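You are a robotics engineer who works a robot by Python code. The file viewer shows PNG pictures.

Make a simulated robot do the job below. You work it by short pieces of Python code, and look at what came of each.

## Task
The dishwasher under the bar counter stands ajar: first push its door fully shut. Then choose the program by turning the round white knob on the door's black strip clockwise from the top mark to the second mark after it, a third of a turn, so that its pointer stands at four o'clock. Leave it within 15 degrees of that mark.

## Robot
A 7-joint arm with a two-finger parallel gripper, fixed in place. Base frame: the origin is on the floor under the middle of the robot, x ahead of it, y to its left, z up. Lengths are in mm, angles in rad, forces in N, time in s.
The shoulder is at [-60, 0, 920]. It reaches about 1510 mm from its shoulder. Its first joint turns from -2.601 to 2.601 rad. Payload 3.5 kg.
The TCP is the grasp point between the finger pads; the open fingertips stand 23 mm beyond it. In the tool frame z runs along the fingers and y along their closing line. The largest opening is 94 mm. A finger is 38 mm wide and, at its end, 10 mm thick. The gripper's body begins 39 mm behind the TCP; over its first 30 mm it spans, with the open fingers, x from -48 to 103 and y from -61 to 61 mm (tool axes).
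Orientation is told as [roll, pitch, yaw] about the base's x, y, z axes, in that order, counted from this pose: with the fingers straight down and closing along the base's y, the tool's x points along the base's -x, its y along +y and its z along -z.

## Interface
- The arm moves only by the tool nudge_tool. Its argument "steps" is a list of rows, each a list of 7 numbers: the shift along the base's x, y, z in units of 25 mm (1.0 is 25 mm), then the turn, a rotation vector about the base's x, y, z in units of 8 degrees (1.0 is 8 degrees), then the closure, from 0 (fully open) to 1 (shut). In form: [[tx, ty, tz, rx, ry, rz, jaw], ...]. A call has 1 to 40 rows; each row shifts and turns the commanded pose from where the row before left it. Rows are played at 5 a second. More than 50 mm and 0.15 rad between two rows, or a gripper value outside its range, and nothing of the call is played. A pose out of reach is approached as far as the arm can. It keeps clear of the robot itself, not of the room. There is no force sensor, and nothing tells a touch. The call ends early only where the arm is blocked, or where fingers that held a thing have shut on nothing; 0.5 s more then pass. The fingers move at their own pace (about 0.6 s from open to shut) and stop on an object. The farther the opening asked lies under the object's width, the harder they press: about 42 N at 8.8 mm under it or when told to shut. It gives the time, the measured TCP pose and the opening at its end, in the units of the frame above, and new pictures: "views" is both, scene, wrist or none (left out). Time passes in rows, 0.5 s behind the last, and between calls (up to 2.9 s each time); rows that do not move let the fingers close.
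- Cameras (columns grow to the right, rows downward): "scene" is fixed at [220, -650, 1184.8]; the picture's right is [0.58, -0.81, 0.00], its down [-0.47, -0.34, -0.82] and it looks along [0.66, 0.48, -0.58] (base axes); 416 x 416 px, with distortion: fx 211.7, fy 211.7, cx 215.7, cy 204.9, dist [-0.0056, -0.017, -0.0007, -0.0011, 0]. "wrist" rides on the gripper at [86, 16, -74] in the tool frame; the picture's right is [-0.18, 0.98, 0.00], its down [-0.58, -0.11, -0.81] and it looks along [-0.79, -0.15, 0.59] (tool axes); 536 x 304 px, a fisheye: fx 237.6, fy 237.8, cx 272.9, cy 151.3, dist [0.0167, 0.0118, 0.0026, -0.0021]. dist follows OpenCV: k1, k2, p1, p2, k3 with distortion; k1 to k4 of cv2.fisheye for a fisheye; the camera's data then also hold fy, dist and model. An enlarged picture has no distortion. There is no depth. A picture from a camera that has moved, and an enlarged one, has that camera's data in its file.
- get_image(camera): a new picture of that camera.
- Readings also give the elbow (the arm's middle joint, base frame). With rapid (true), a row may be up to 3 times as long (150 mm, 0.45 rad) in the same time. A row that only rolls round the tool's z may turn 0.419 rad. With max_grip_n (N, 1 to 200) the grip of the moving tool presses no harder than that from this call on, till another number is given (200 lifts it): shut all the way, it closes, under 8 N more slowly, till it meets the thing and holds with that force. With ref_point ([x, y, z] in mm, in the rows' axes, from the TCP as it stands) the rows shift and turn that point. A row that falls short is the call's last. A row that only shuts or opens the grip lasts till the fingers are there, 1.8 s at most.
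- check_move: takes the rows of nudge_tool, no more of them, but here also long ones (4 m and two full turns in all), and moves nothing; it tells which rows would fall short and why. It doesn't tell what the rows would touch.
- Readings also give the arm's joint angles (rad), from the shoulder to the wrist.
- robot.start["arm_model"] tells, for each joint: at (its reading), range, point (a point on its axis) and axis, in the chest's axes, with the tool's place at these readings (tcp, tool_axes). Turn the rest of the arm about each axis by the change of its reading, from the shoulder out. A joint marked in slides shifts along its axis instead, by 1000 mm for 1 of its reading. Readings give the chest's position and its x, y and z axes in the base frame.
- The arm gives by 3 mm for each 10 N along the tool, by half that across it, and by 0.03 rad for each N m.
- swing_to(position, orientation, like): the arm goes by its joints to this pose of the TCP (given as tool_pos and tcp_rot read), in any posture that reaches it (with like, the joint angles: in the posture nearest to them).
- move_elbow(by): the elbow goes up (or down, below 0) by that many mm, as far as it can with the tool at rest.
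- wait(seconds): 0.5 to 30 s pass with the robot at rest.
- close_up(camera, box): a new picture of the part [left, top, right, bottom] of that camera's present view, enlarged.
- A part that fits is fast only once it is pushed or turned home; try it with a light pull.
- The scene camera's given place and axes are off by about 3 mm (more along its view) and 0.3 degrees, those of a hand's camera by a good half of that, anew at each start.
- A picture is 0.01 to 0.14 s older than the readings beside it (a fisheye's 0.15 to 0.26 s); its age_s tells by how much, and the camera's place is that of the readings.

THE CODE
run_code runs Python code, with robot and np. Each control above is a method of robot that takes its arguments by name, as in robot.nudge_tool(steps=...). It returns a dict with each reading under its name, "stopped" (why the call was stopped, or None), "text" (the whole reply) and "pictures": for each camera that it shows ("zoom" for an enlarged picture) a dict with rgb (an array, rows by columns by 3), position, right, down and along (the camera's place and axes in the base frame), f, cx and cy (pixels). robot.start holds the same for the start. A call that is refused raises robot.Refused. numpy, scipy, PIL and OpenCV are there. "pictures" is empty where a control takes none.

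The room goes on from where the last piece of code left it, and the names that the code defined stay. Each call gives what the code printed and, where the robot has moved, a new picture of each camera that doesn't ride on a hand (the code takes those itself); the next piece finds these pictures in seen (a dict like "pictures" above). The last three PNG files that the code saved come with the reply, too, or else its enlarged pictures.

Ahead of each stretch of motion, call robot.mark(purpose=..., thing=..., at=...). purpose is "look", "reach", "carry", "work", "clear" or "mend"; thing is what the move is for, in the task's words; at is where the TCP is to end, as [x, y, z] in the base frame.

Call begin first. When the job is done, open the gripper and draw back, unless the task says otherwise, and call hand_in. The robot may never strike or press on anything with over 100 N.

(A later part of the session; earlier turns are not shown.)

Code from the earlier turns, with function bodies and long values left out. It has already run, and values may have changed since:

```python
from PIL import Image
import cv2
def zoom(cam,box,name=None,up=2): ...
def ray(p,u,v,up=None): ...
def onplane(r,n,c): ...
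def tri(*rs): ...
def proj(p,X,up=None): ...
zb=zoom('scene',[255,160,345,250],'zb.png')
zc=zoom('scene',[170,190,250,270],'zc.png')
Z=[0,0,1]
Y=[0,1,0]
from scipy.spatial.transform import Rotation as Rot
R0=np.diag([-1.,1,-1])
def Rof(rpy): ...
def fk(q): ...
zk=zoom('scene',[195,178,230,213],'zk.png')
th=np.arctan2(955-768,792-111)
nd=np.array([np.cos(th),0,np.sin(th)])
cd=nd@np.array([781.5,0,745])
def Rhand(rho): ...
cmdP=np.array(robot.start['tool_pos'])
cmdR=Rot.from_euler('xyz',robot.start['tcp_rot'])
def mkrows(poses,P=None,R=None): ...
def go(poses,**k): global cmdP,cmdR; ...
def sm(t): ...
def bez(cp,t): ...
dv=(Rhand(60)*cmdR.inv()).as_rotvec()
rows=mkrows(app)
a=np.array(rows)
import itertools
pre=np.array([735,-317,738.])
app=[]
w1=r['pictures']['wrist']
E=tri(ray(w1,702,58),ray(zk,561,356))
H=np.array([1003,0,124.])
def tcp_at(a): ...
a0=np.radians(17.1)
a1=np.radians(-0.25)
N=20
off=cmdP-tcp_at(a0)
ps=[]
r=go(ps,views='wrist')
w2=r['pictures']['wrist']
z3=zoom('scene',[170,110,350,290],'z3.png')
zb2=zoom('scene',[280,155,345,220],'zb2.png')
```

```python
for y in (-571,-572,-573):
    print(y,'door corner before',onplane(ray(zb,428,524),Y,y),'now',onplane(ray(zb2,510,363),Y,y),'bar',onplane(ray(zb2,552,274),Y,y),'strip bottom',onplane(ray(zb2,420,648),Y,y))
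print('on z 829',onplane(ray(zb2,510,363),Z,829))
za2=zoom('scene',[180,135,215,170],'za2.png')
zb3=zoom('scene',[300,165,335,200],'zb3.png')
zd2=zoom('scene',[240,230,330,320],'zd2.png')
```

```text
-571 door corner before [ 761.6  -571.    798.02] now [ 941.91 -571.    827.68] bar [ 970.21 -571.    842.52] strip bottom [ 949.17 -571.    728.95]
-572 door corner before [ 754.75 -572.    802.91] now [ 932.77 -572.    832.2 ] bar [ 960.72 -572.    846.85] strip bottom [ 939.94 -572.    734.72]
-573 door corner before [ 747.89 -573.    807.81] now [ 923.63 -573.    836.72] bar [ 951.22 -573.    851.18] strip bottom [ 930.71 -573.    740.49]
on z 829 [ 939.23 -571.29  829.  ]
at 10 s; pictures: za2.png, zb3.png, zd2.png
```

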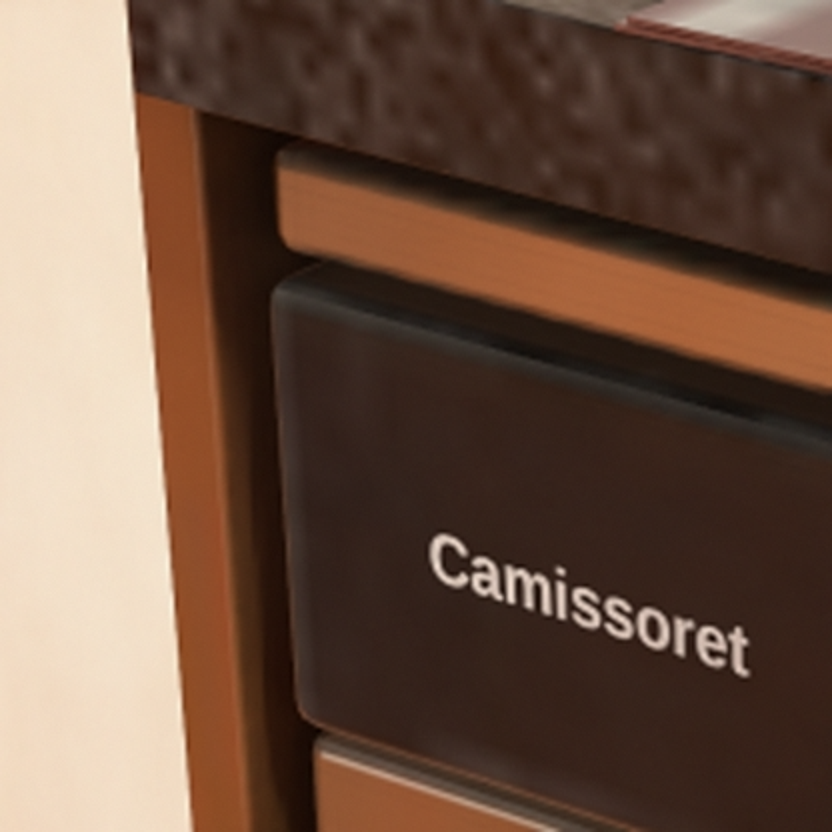

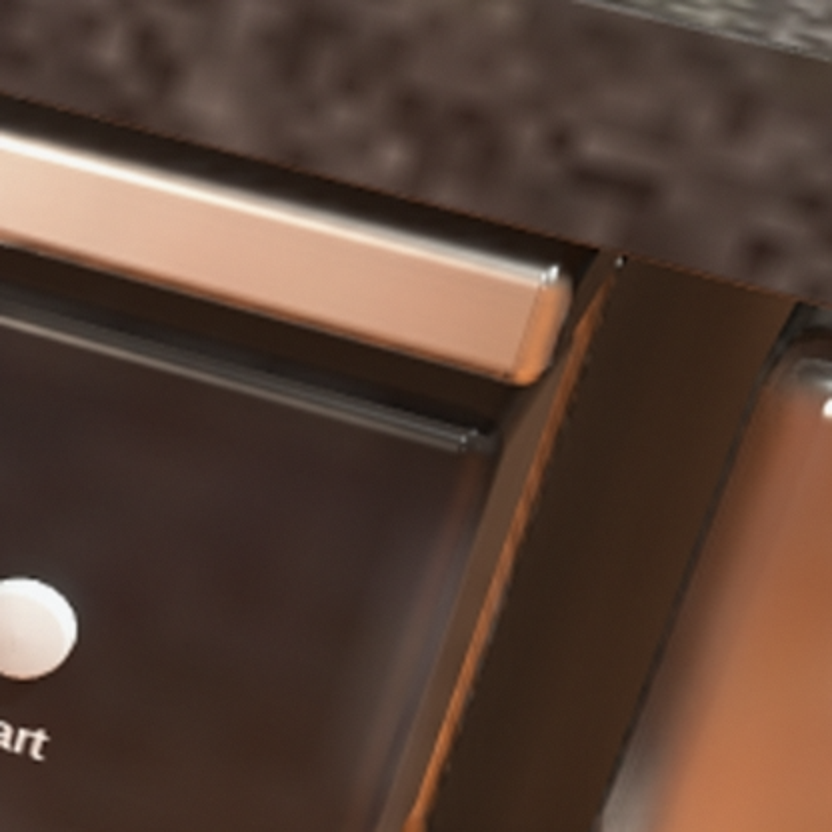

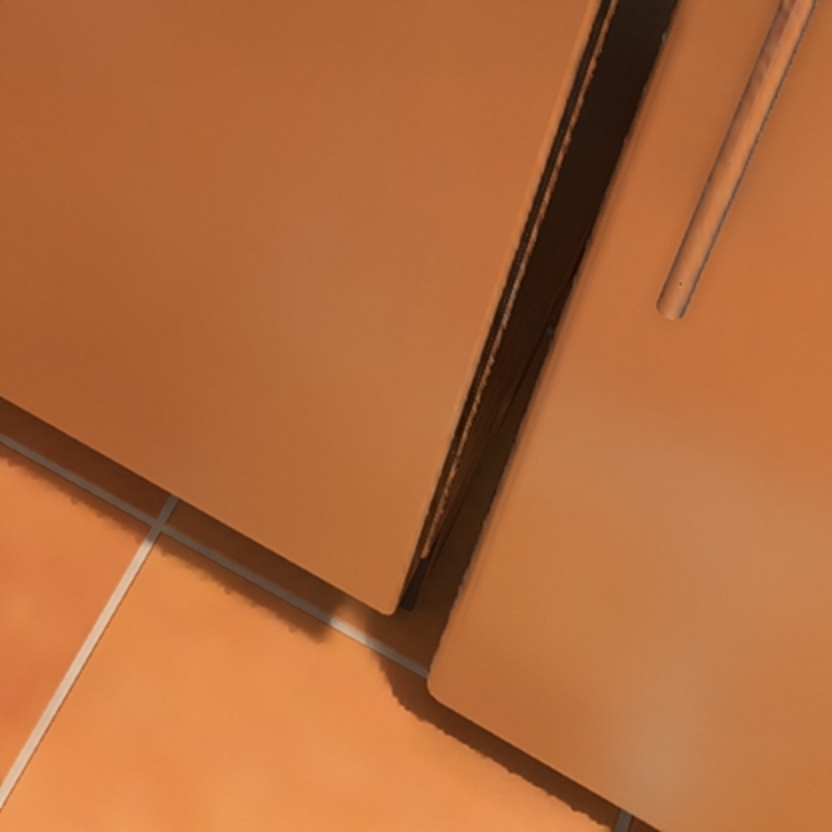

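```python
for y in (18,19,20):
    print(y,'top',onplane(ray(za2,272,293),Y,y),'strip bot',onplane(ray(za2,300,718),Y,y),'panel top',onplane(ray(za2,314,740),Y,y),'bottom',onplane(ray(z3,133,645),Y,y),'bar',onplane(ray(za2,276,155),Y,y),onplane(ray(za2,283,246),Y,y))
# horizontal edges: x for assumed z
for z in (826,828,830): print(z,'door top edge',onplane(ray(zb3,200,372),Z,z),onplane(ray(za2,600,378),Z,z))
for z in (830,832,834): print(z,'bar low edge',onplane(ray(zb3,200,298),Z,z),onplane(ray(za2,600,328),Z,z))
print('Auto',tri(ray(w2,552,26),ray(zk,596,490)))
zw3=zoom('wrist',[300,0,480,180],'zw3.png')
```

```text
18 top [950.53  18.   825.29] strip bot [950.24  18.   733.13] panel top [954.15  18.   726.61] bottom [954.09  18.   114.18] bar [954.44  18.   852.23] [954.72  18.   833.72]
19 top [951.63  19.   824.75] strip bot [951.34  19.   732.45] panel top [955.25  19.   725.92] bottom [955.19  19.   112.58] bar [955.54  19.   851.73] [955.82  19.   833.2 ]
20 top [952.72  20.   824.22] strip bot [952.43  20.   731.77] panel top [956.35  20.   725.24] bottom [956.29  20.   110.98] bar [956.64  20.   851.23] [956.92  20.   832.67]
826 door top edge [ 941.42 -532.29  826.  ] [951.16 -65.06 826.  ]
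828 door top edge [ 937.4  -532.94  828.  ] [947.08 -68.32 828.  ]
830 door top edge [ 933.38 -533.6   830.  ] [943.   -71.58 830.  ]
830 bar low edge [ 957.04 -526.81  830.  ] [963.79 -55.32 830.  ]
832 bar low edge [ 952.88 -527.51  832.  ] [959.6  -58.67 832.  ]
834 bar low edge [ 948.73 -528.2   834.  ] [955.41 -62.02 834.  ]
Auto (array([ 809.42, -235.95,  728.07]), [np.float64(20.53929837561516), np.float64(20.53929837561535)])
at 10 s; pictures: zw3.png
```

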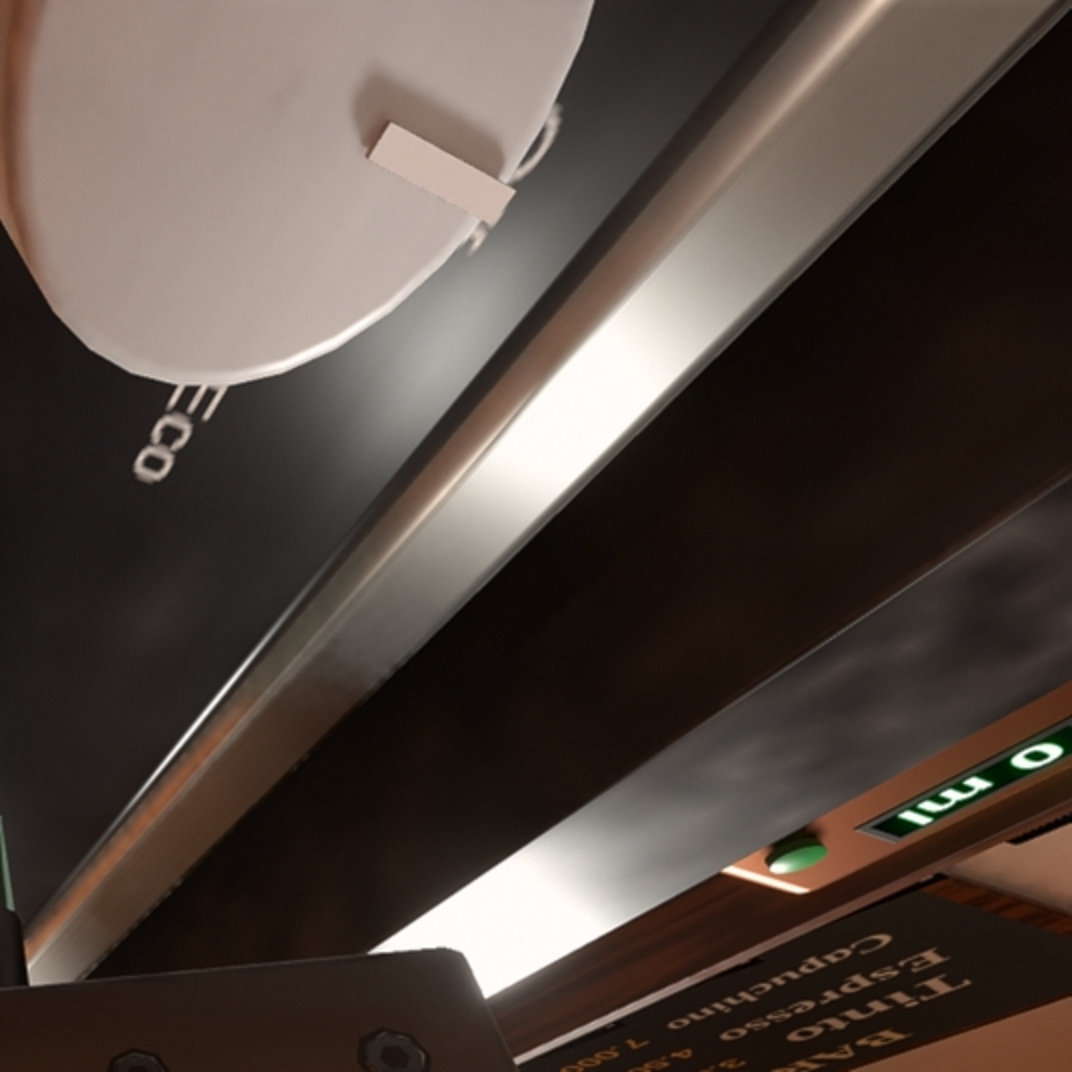

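```python
zl=zoom('scene',[182,228,217,263],'zl.png')
zr2=zoom('scene',[268,270,303,305],'zr2.png')
for nm,q in dict(outer_top=(134,97),outer_low=(192,825),inner_top=(195,115),inner_low=(250,825),door=(314,750),door2=(319,825),strip=(272,310),strip2=(297,700),bar=(276,170),bar2=(280,230)).items():
    o,d=ray(za2,*q); print(nm,'az %.3f'%np.degrees(np.arctan2(d[1],d[0])),onplane((o,d),[1,0,0],955))
```

```text
outer_top az 43.841 [955.    55.85 856.43]
outer_low az 43.866 [955.    56.47 695.58]
inner_top az 43.172 [955.    39.53 855.92]
inner_low az 43.155 [955.    39.14 700.49]
door az 42.307 [955.    18.96 723.72]
door2 az 42.307 [955.    18.96 706.2 ]
strip az 42.453 [955.    22.4  819.49]
strip2 az 42.473 [955.    22.86 734.18]
bar az 42.299 [955.    18.77 848.91]
bar2 az 42.299 [955.    18.77 836.75]
at 10 s; pictures: zl.png, zr2.png
```

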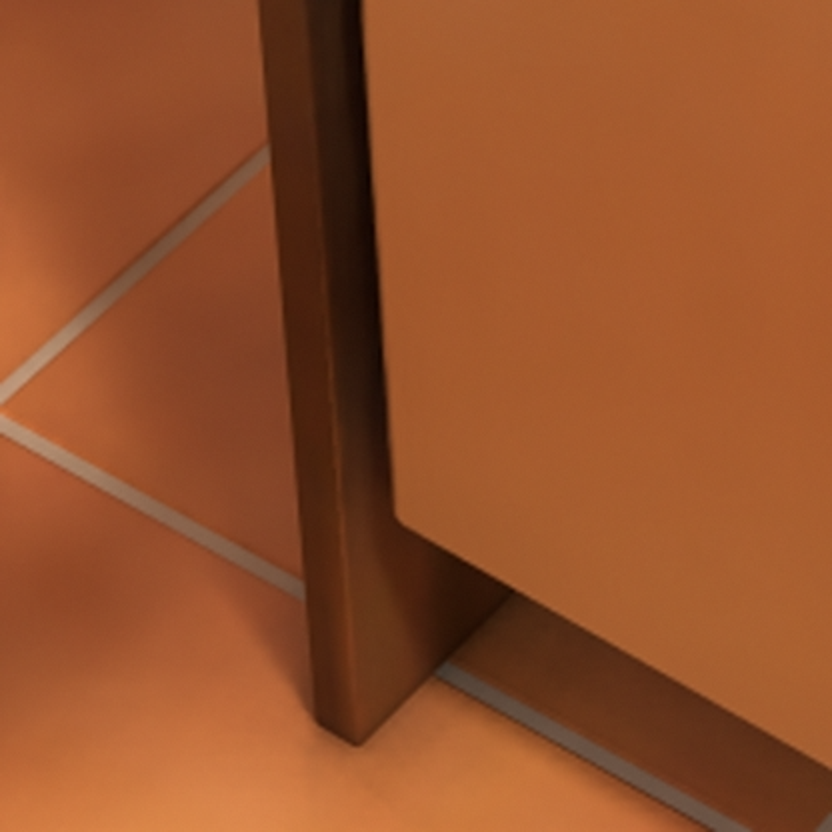

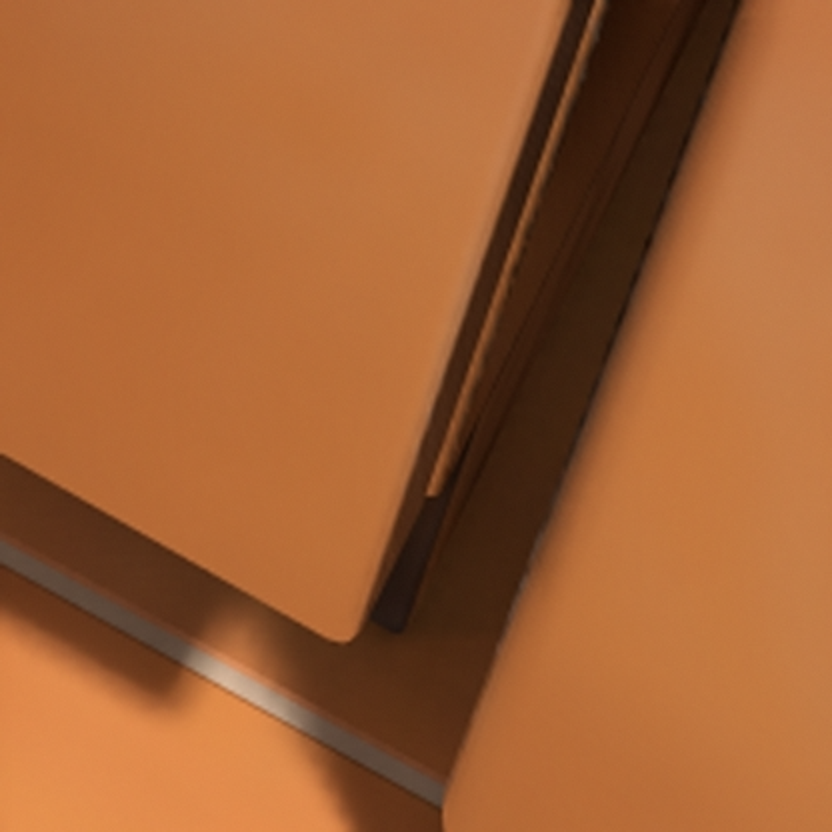

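```python
for nm,q in dict(outer_a=(259,10),outer_b=(299,510),outer_c=(315,712),inner_b=(341,510),inner_c=(359,735),door_a=(362,10),door_b=(395,510)).items():
    o,d=ray(zl,*q); print(nm,'az %.3f'%np.degrees(np.arctan2(d[1],d[0])),onplane((o,d),[1,0,0],955))
```

```text
outer_a az 43.897 [955.    57.23 287.38]
outer_b az 43.922 [955.    57.84  94.36]
outer_c az 43.935 [955.    58.18   6.9 ]
inner_b az 43.244 [955.    41.27 104.81]
inner_c az 43.230 [955.    40.94   8.43]
door_a az 42.359 [955.    20.19 306.6 ]
door_b az 42.370 [955.    20.44 117.94]
at 10 s; pictures: none, as the robot has not moved
```

```python
from scipy.optimize import least_squares
X=[1,0,0]
rim=[(592,10),(570,72),(535,142),(440,263),(390,313),(330,351),(270,375),(200,386),(140,377),(90,346),(50,290),(30,200),(27,120),(40,30)]
def circ(P):
    P=np.array(P); f=least_squares(lambda c:np.linalg.norm(P-c[:2],axis=1)-c[2],[*P.mean(0),20]); return f.x,np.abs(f.fun).max()
for x in (920,922,924,926,928):
    print(x,circ([onplane(ray(zw3,*q),X,x)[1:] for q in rim]),onplane(ray(zw3,379,140),X,x-1),onplane(ray(zw3,505,207),X,x-1))
zk2=zoom('scene',[218,152,253,187],'zk2.png')
zw4=zoom('wrist',[240,0,420,100],'zw4.png')
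```

```text
920 (array([-240.17,  774.41,   16.14]), np.float64(0.4106692562202028)) [ 919.   -239.73  780.49] [ 919.   -239.68  790.73]
922 (array([-240.29,  775.16,   16.61]), np.float64(0.42248707700610666)) [ 921.   -239.85  781.43] [ 921.   -239.79  791.97]
924 (array([-240.42,  775.92,   17.07]), np.float64(0.43430489782134885)) [ 923.   -239.96  782.37] [ 923.   -239.91  793.22]
926 (array([-240.54,  776.67,   17.54]), np.float64(0.44612271851199026)) [ 925.   -240.08  783.32] [ 925.   -240.02  794.46]
928 (array([-240.67,  777.43,   18.  ]), np.float64(0.4579405391981872)) [ 927.   -240.19  784.26] [ 927.   -240.13  795.7 ]
at 10 s; pictures: zk2.png, zw4.png
```

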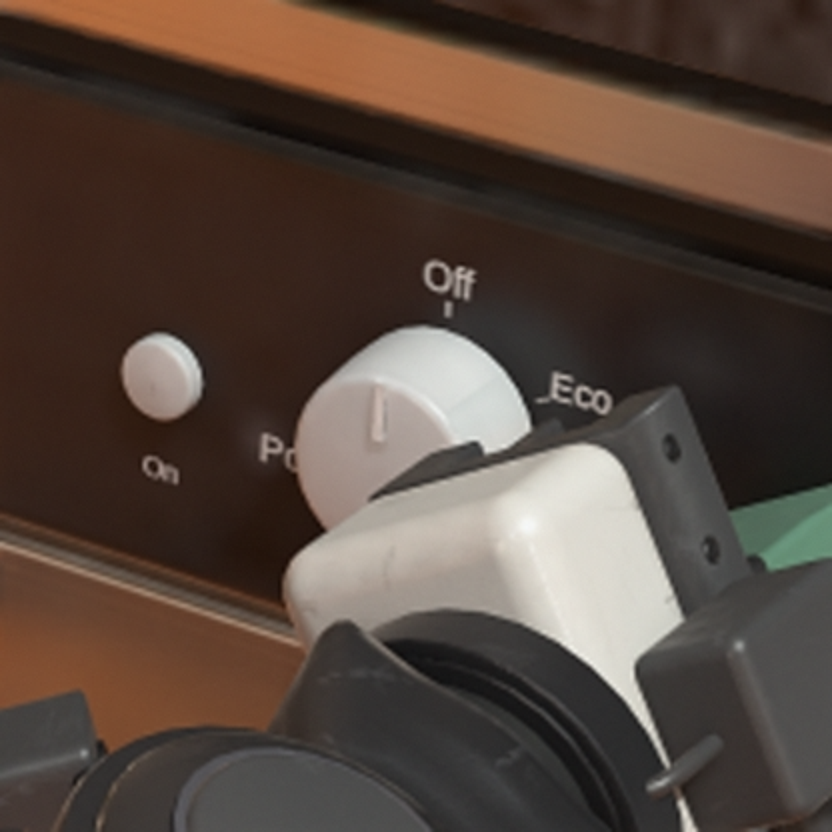

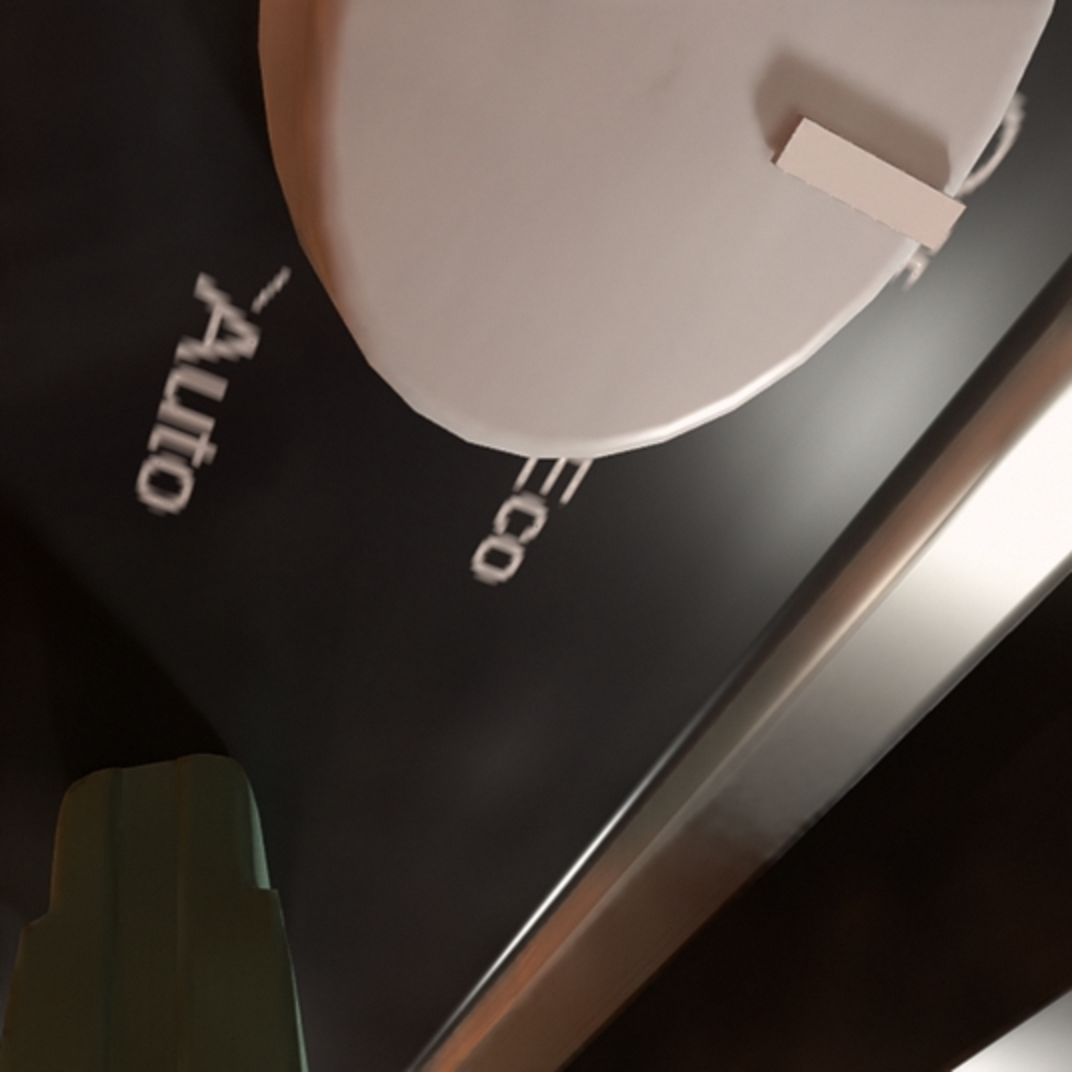

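```python
print('pointer inner',tri(ray(zw4,790,141),ray(zk2,377,441)))
print('pointer outer',tri(ray(zw4,951,229),ray(zk2,377,390)))
print('eco o',tri(ray(zw4,498,560),ray(zk2,602,402)), onplane(ray(zw4,498,560),X,948.6), onplane(ray(zk2,602,402),X,948.6))
print('auto mark',onplane(ray(zw4,287,270),X,948.6),onplane(ray(zw4,256,308),X,948.6))
print('off mark',onplane(ray(zk2,448,309),X,948.6),'eco mark',onplane(ray(zk2,543,399),X,948.6),'button',onplane(ray(zk2,158,380),X,943))
print('tip',proj(zw4,np.array(r['tool_pos'])+Rof(r['tcp_rot'])@np.array([19,0,23])))
```

```text
pointer inner (array([ 926.3 , -238.58,  785.15]), [np.float64(1.8817905970175857), np.float64(1.881790597017588)])
pointer outer (array([ 925.19, -238.62,  795.69]), [np.float64(1.7519494278321421), np.float64(1.7519494278322307)])
eco o (array([ 948.14, -271.03,  792.74]), [np.float64(2.1058757641501957), np.float64(2.105875764150264)]) [ 948.6  -272.74  791.5 ] [ 948.6  -269.22  793.9 ]
auto mark [ 948.6  -259.38  764.9 ] [ 948.6  -262.31  763.64]
off mark [ 948.6  -236.91  803.03] eco mark [ 948.6  -257.42  791.17] button [ 943.   -179.12  775.31]
tip [147.37 754.95]
at 10 s; pictures: none, as the robot has not moved
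```

```python
cmdP=cmdP+np.array([0.9,-1.5,-0.1])
pg=np.array([895,-239.8,777.]); jo=1-58/94
N=11; ps=[]
for i in range(1,N+1):
    s=sm(i/N); ps.append((bez([cmdP,[876,-320,778],[876,-250,777],pg],s),Rhand(60),1+(jo-1)*min(1,max(0,(i-3)/5))))
print(robot.check_move(steps=mkrows(ps))['text'])
robot.mark(purpose='reach',thing='round white knob',at=pg.tolist())
r=go(ps,views='wrist')
w3=r['pictures']['wrist']; Image.fromarray(w3['rgb']).resize((1072,608),Image.BICUBIC).save('w3.png'); w3['up']=2
za3=zoom('scene',[180,135,215,170],'za3.png')
zw5=zoom('wrist',[190,10,350,170],'zw5.png')
```

```text
every row is in reach
clock: 13.1
tool_pos: [896.7, -241.1, 778.1]
tcp_rot: [1.571, -0.518, -1.572]
width: 57.7
joint angles: [0.297, 1.4, 0.14, 0.152, 2.08, -0.339, -1.054]
elbow: [630.0, -209.2, 797.7]
joints allow a turn about the tool's z of: [4.014, -1.92]
chest position: [-60.0, -0.4, 919.0]
chest axes: [[1.0, 0.0, 0.0002], [0.0, 1.0, 0.0002], [-0.0002, -0.0002, 1.0]]
cmd [ 895.  -239.8  777. ] err [ 1.7 -1.3  1.1] rot err deg [ 0.32 -0.01 -0.06]
at 13 s; pictures: scene, w3.png, za3.png, zw5.png
```

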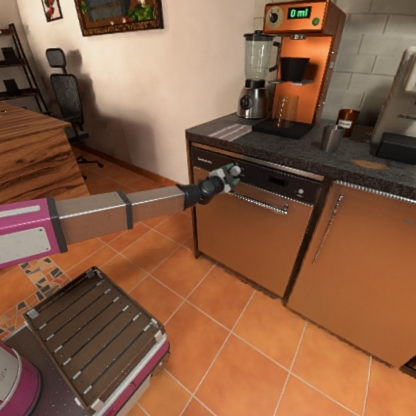

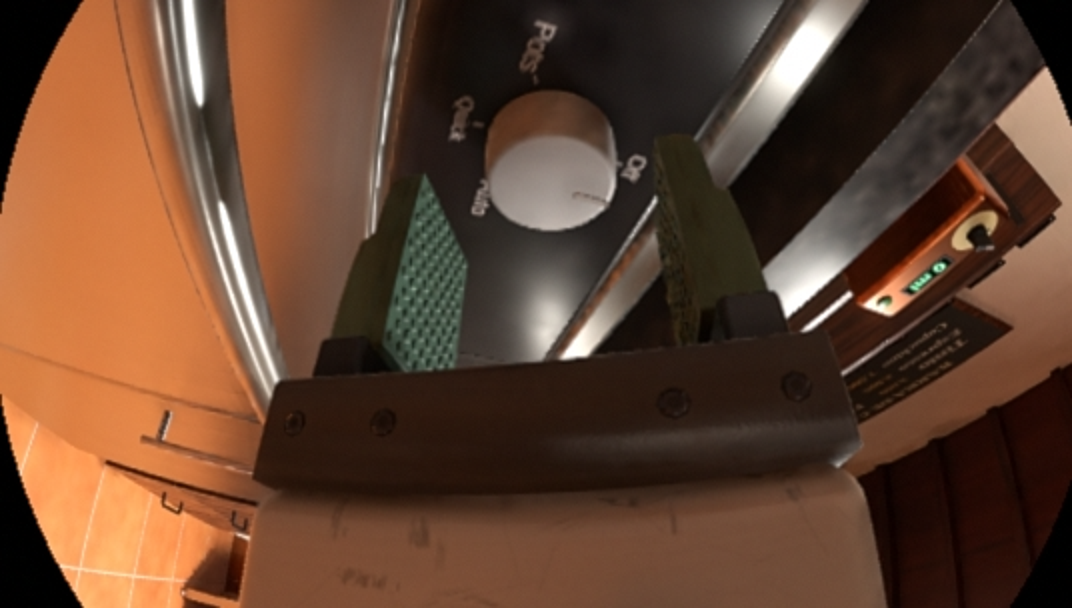

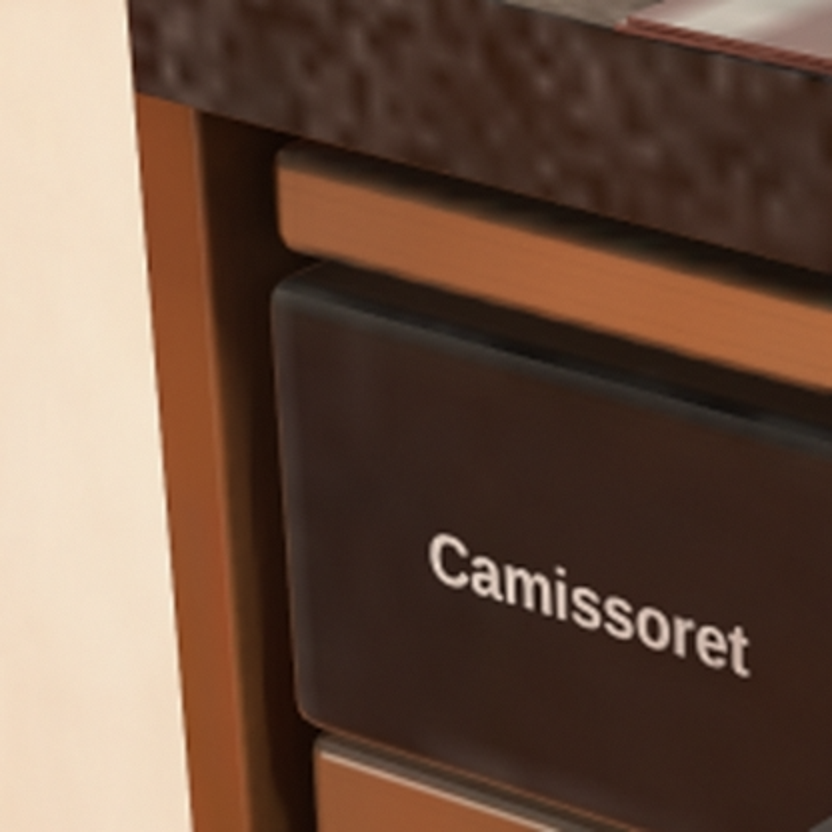

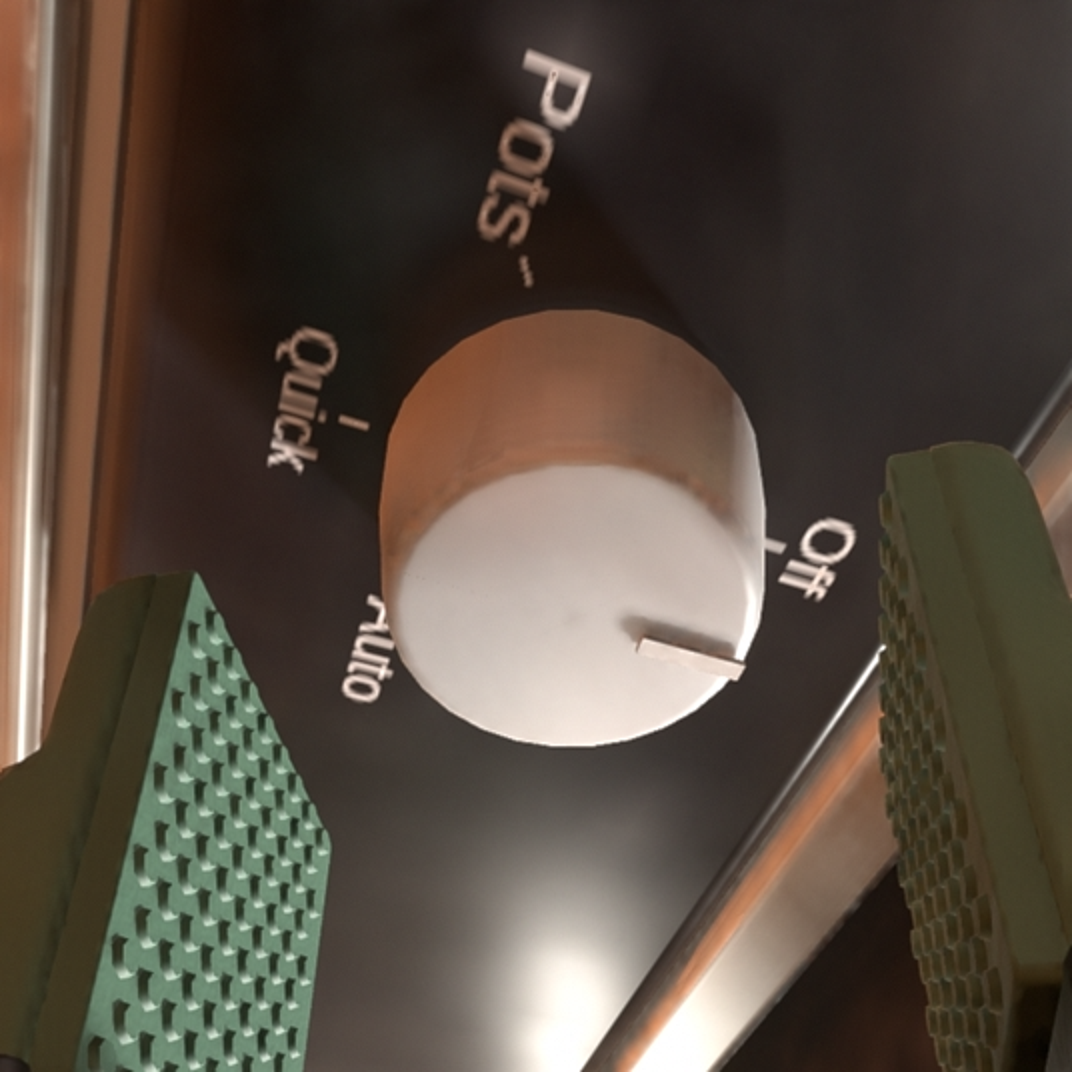

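```python
print('auto o',tri(ray(zw5,362,686),ray(zw4,164,488)))
print('pointer',tri(ray(zw5,641,645),ray(zw4,790,141)),tri(ray(zw5,742,671),ray(zw4,951,229)))
for x in (947,948.6,950):
    a=onplane(ray(zw5,785,548),X,x);b=onplane(ray(zw5,340,419),X,x);c=onplane(ray(zw5,523,256),X,x)
    print(a,b,c,(a+b)/2,circ([a[1:],b[1:],c[1:]]))
rim=[(398,640),(430,695),(490,734),(570,747),(650,733),(710,697),(752,620),(740,550),(690,492),(590,464),(490,482),(425,535)]
for x in (926,927.5,929): print(x,circ([onplane(ray(zw5,*q),X,x)[1:] for q in rim]))
base=[(390,435),(420,380),(480,330),(570,309),(650,325),(715,370),(755,440)]
print(circ([onplane(ray(zw5,*q),X,947.6)[1:] for q in base]))
print(fk(r['joint angles'])[0])
```

```text
auto o (array([ 948.4 , -276.85,  762.61]), [np.float64(1.439305346746014), np.float64(1.4393053467460926)])
pointer (array([ 925.21, -240.29,  785.02]), [np.float64(1.4014703797674275), np.float64(1.4014703797673163)]) (array([ 925.67, -240.37,  796.38]), [np.float64(1.271347118759616), np.float64(1.2713471187594647)])
[ 947.   -239.86  804.37] [ 947.   -240.49  753.76] [ 947.   -218.44  766.43] [ 947.   -240.17  779.07] (array([-240.37,  779.07,   25.31]), np.float64(9.237055564881302e-14))
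[ 948.6  -240.89  805.07] [ 948.6  -241.53  753.83] [ 948.6  -219.21  766.66] [ 948.6  -241.21  779.45] (array([-241.41,  779.45,   25.62]), np.float64(5.684341886080802e-14))
[ 950.   -241.8   805.69] [ 950.   -242.45  753.89] [ 950.   -219.88  766.85] [ 950.   -242.12  779.79] (array([-242.32,  779.79,   25.9 ]), np.float64(6.750155989720952e-14))
926 (array([-240.92,  779.33,   17.68]), np.float64(0.4226513794008575))
927.5 (array([-242.1 ,  779.77,   17.93]), np.float64(0.42863229490884436))
929 (array([-243.28,  780.2 ,   18.18]), np.float64(0.43461321046043366))
(array([-241.08,  779.23,   20.12]), np.float64(0.13684967367958478))
[ 896.22 -240.63  777.24]
at 13 s; pictures: none, as the robot has not moved
```

```python
G=np.array([920,-239.9,778.1])
ps=[(cmdP+(G-cmdP)*sm(i/5),Rhand(60),jo) for i in range(1,6)]+[(G,Rhand(60),1)]
turn=[(G,Rhand(60+120*sm(i/16)),1) for i in range(1,17)]
print(robot.check_move(steps=mkrows(ps+turn))['text'])
robot.mark(purpose='reach',thing='round white knob',at=G.tolist())
r=go(ps,max_grip_n=30)
zg1=zoom('wrist',[190,40,350,200],'zg1.png')
if r['stopped'] is None and 33<r['width']<42:
    robot.mark(purpose='work',thing='round white knob',at=G.tolist())
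    r=go(turn,views='wrist')
    w4=r['pictures']['wrist']; Image.fromarray(w4['rgb']).resize((1072,608),Image.BICUBIC).save('w4.png'); w4['up']=2
    zg2=zoom('wrist',[190,40,350,200],'zg2.png')
```

```text
every row is in reach
clock: 15.9
tool_pos: [920.3, -239.5, 777.2]
tcp_rot: [1.564, -0.518, -1.565]
width: 38.7
joint angles: [0.288, 1.405, 0.15, 0.164, 2.063, -0.33, -1.037]
elbow: [652.4, -213.1, 795.8]
joints allow a turn about the tool's z of: [4.014, -1.92]
chest position: [-59.7, -0.6, 919.0]
chest axes: [[1.0, 0.0, -0.0001], [0.0, 1.0, 0.0004], [0.0001, -0.0004, 1.0]]
cmd [ 920.  -239.9  778.1] err [ 0.3  0.4 -0.9] rot err deg [0.32 0.34 0.14]
clock: 19.6
tool_pos: [920.3, -240.4, 777.7]
tcp_rot: [-1.19, 1.565, 1.956]
width: 38.7
joint angles: [0.29, 1.405, 0.152, 0.164, 2.065, -0.335, 1.056]
elbow: [653.4, -213.1, 798.3]
joints allow a turn about the tool's z of: [1.92, -4.014]
chest position: [-59.9, -0.6, 919.0]
chest axes: [[1.0, -0.0001, 0.0001], [0.0001, 1.0, 0.0004], [-0.0001, -0.0004, 1.0]]
cmd [ 920.  -239.9  778.1] err [ 0.3 -0.5 -0.4] rot err deg [0.31 0.12 0.25]
at 20 s; pictures: scene, zg1.png, w4.png, zg2.png
```

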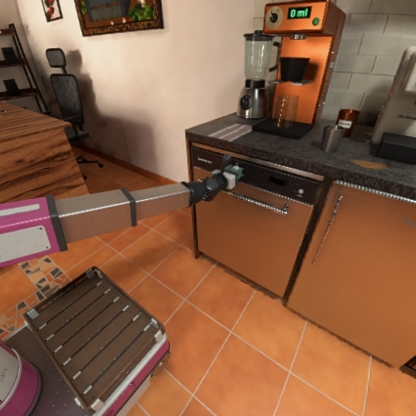

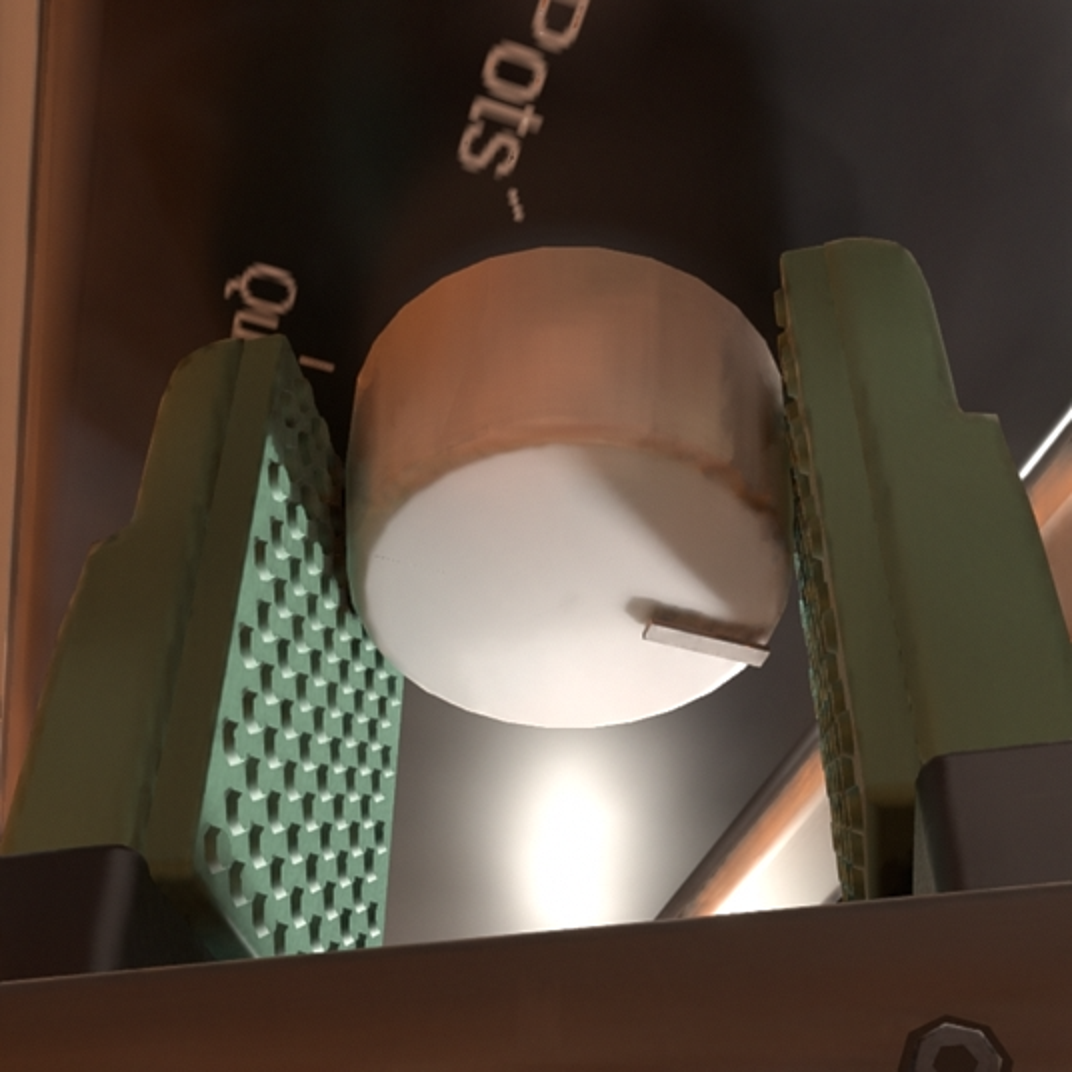

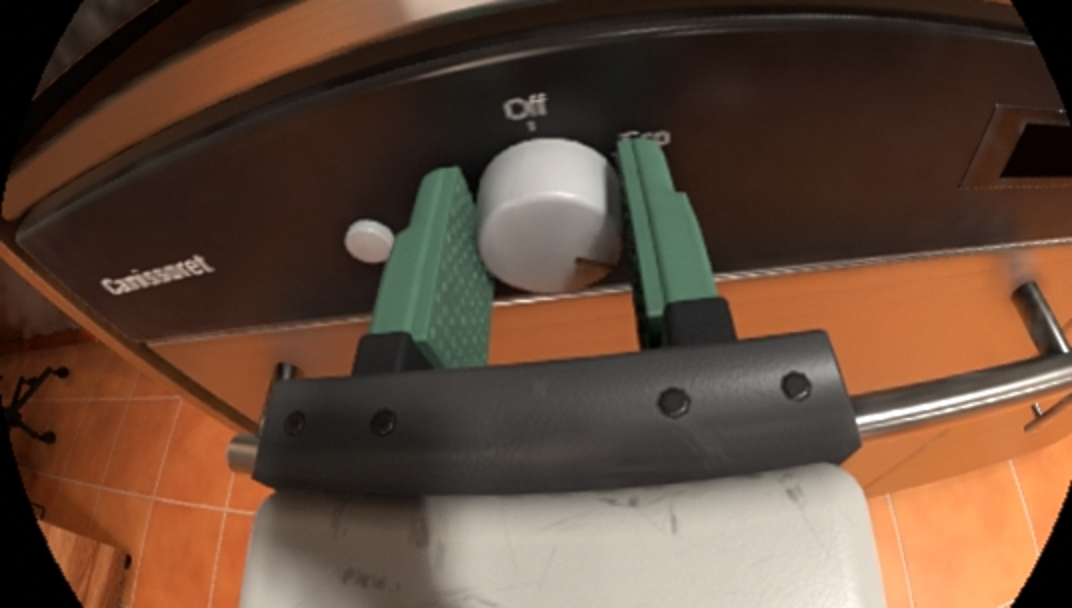

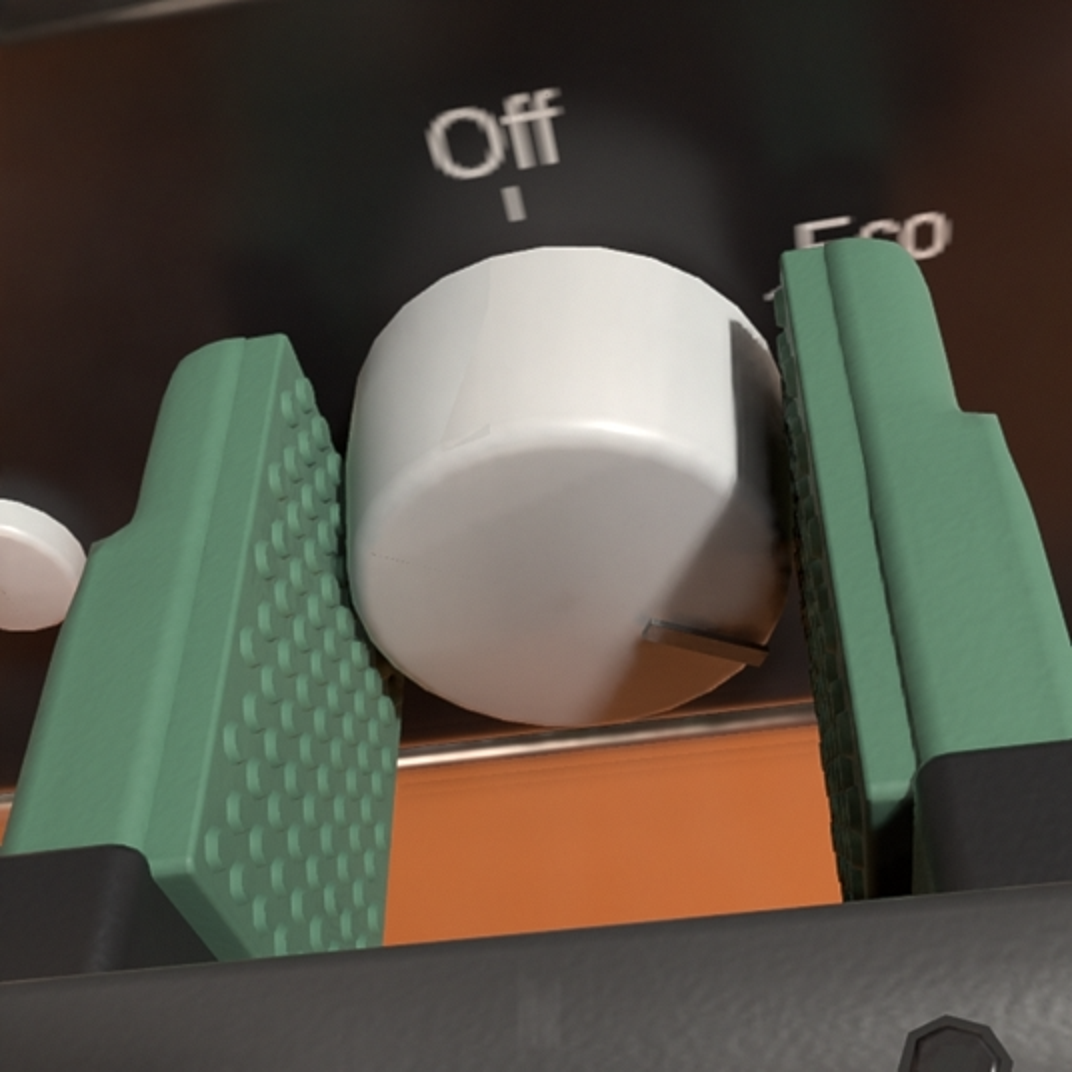

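```python
a=onplane(ray(zg2,646,631),X,925.3);b=onplane(ray(zg2,765,658),X,925.3);d=b-a;print('pointer deg cw',np.degrees(np.arctan2(-d[1],d[2])))
Eo=G+np.array([-130,0,0.])
ps=[(G,Rhand(180),jo)]+[(G+(Eo-G)*sm(i/9),Rhand(180),jo*(1-min(1,max(0,(i-2)/4)))) for i in range(1,10)]
robot.mark(purpose='clear',thing='round white knob',at=Eo.tolist())
r=go(ps,views='wrist')
w5=r['pictures']['wrist']; Image.fromarray(w5['rgb']).resize((1072,608),Image.BICUBIC).save('w5.png')
zk3=zoom('scene',[218,152,253,187],'zk3.png')
z4=zoom('scene',[170,110,350,290],'z4.png')
za4=zoom('scene',[180,135,215,170])
print('door shift px',cv2.phaseCorrelate(za2['rgb'].mean(2)[230:360,190:400],za4['rgb'].mean(2)[230:360,190:400]))
```

```text
pointer deg cw 119.47715055605218
clock: 22.1
tool_pos: [789.5, -241.4, 777.3]
tcp_rot: [-1.517, 1.565, 1.622]
width: 93.8
joint angles: [0.342, 1.377, 0.091, 0.101, 2.063, -0.391, 1.051]
elbow: [524.4, -208.7, 800.2]
joints allow a turn about the tool's z of: [1.92, -4.014]
chest position: [-60.0, -0.4, 919.0]
chest axes: [[1.0, 0.0, 0.0003], [0.0, 1.0, 0.0002], [-0.0003, -0.0002, 1.0]]
cmd [ 790.  -239.9  778.1] err [-0.5 -1.5 -0.8] rot err deg [ 0.33  0.02 -0.15]
door shift px ((0.001801160632183496, 0.48607809949432124), 0.9577586839682878)
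at 22 s; pictures: scene, w5.png, zk3.png, z4.png
```

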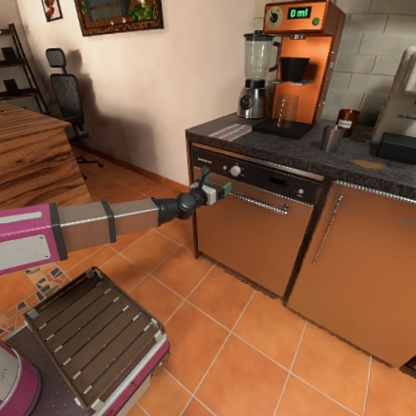

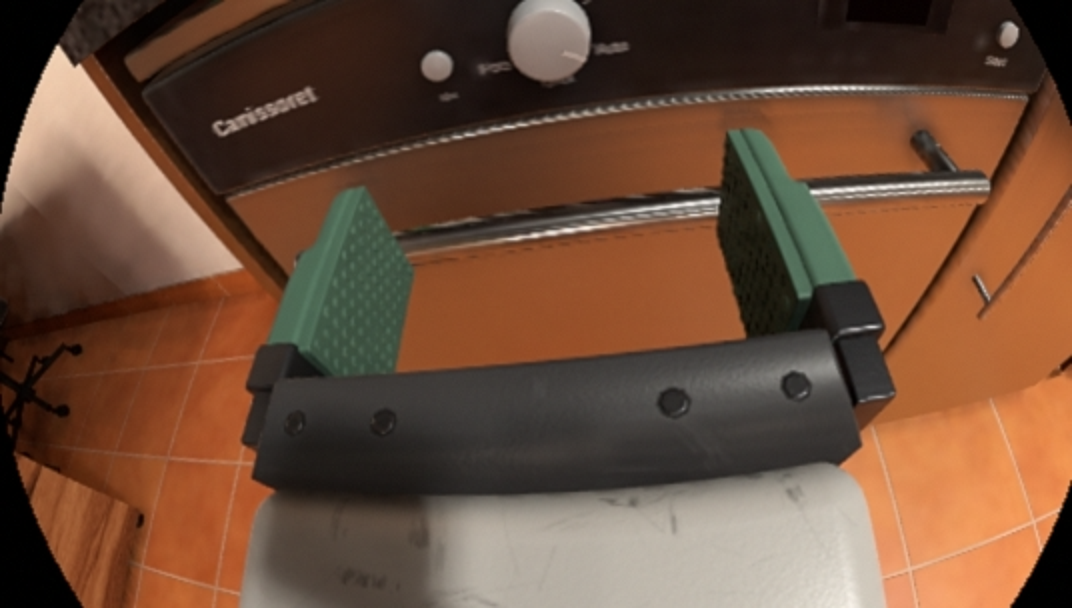

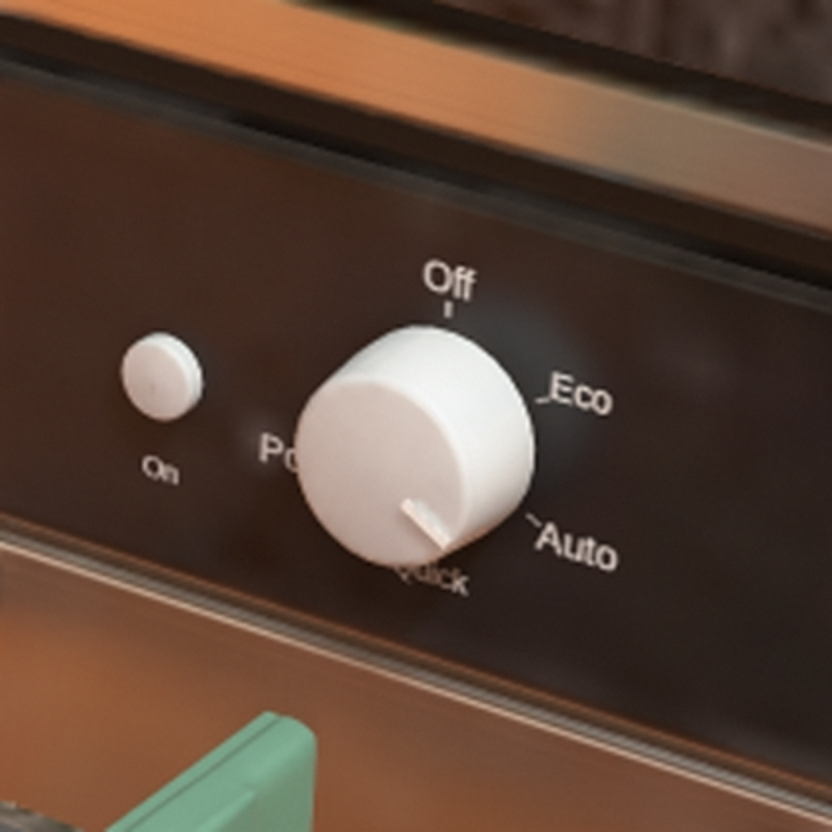

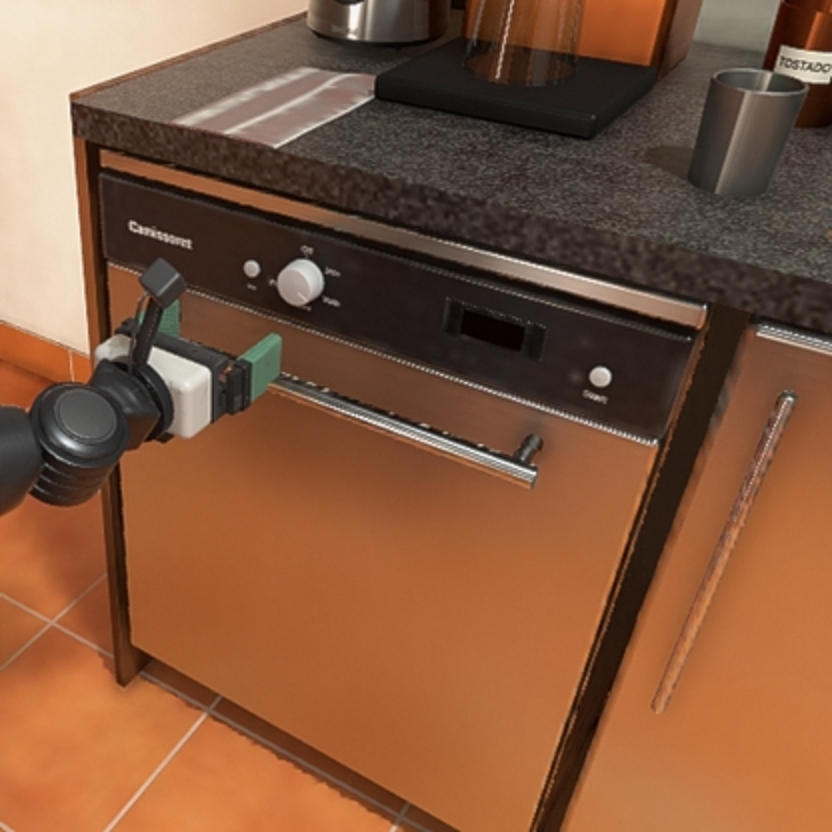

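```python
a=onplane(ray(zk3,405,503),X,926);b=onplane(ray(zk3,447,543),X,926);d=b-a;print('pointer deg cw',np.degrees(np.arctan2(-d[1],d[2])))
```

```text
pointer deg cw 119.93119303592279
at 22 s; pictures: none, as the robot has not moved
```

Request:
hand_in()

```text
Handed in.
```

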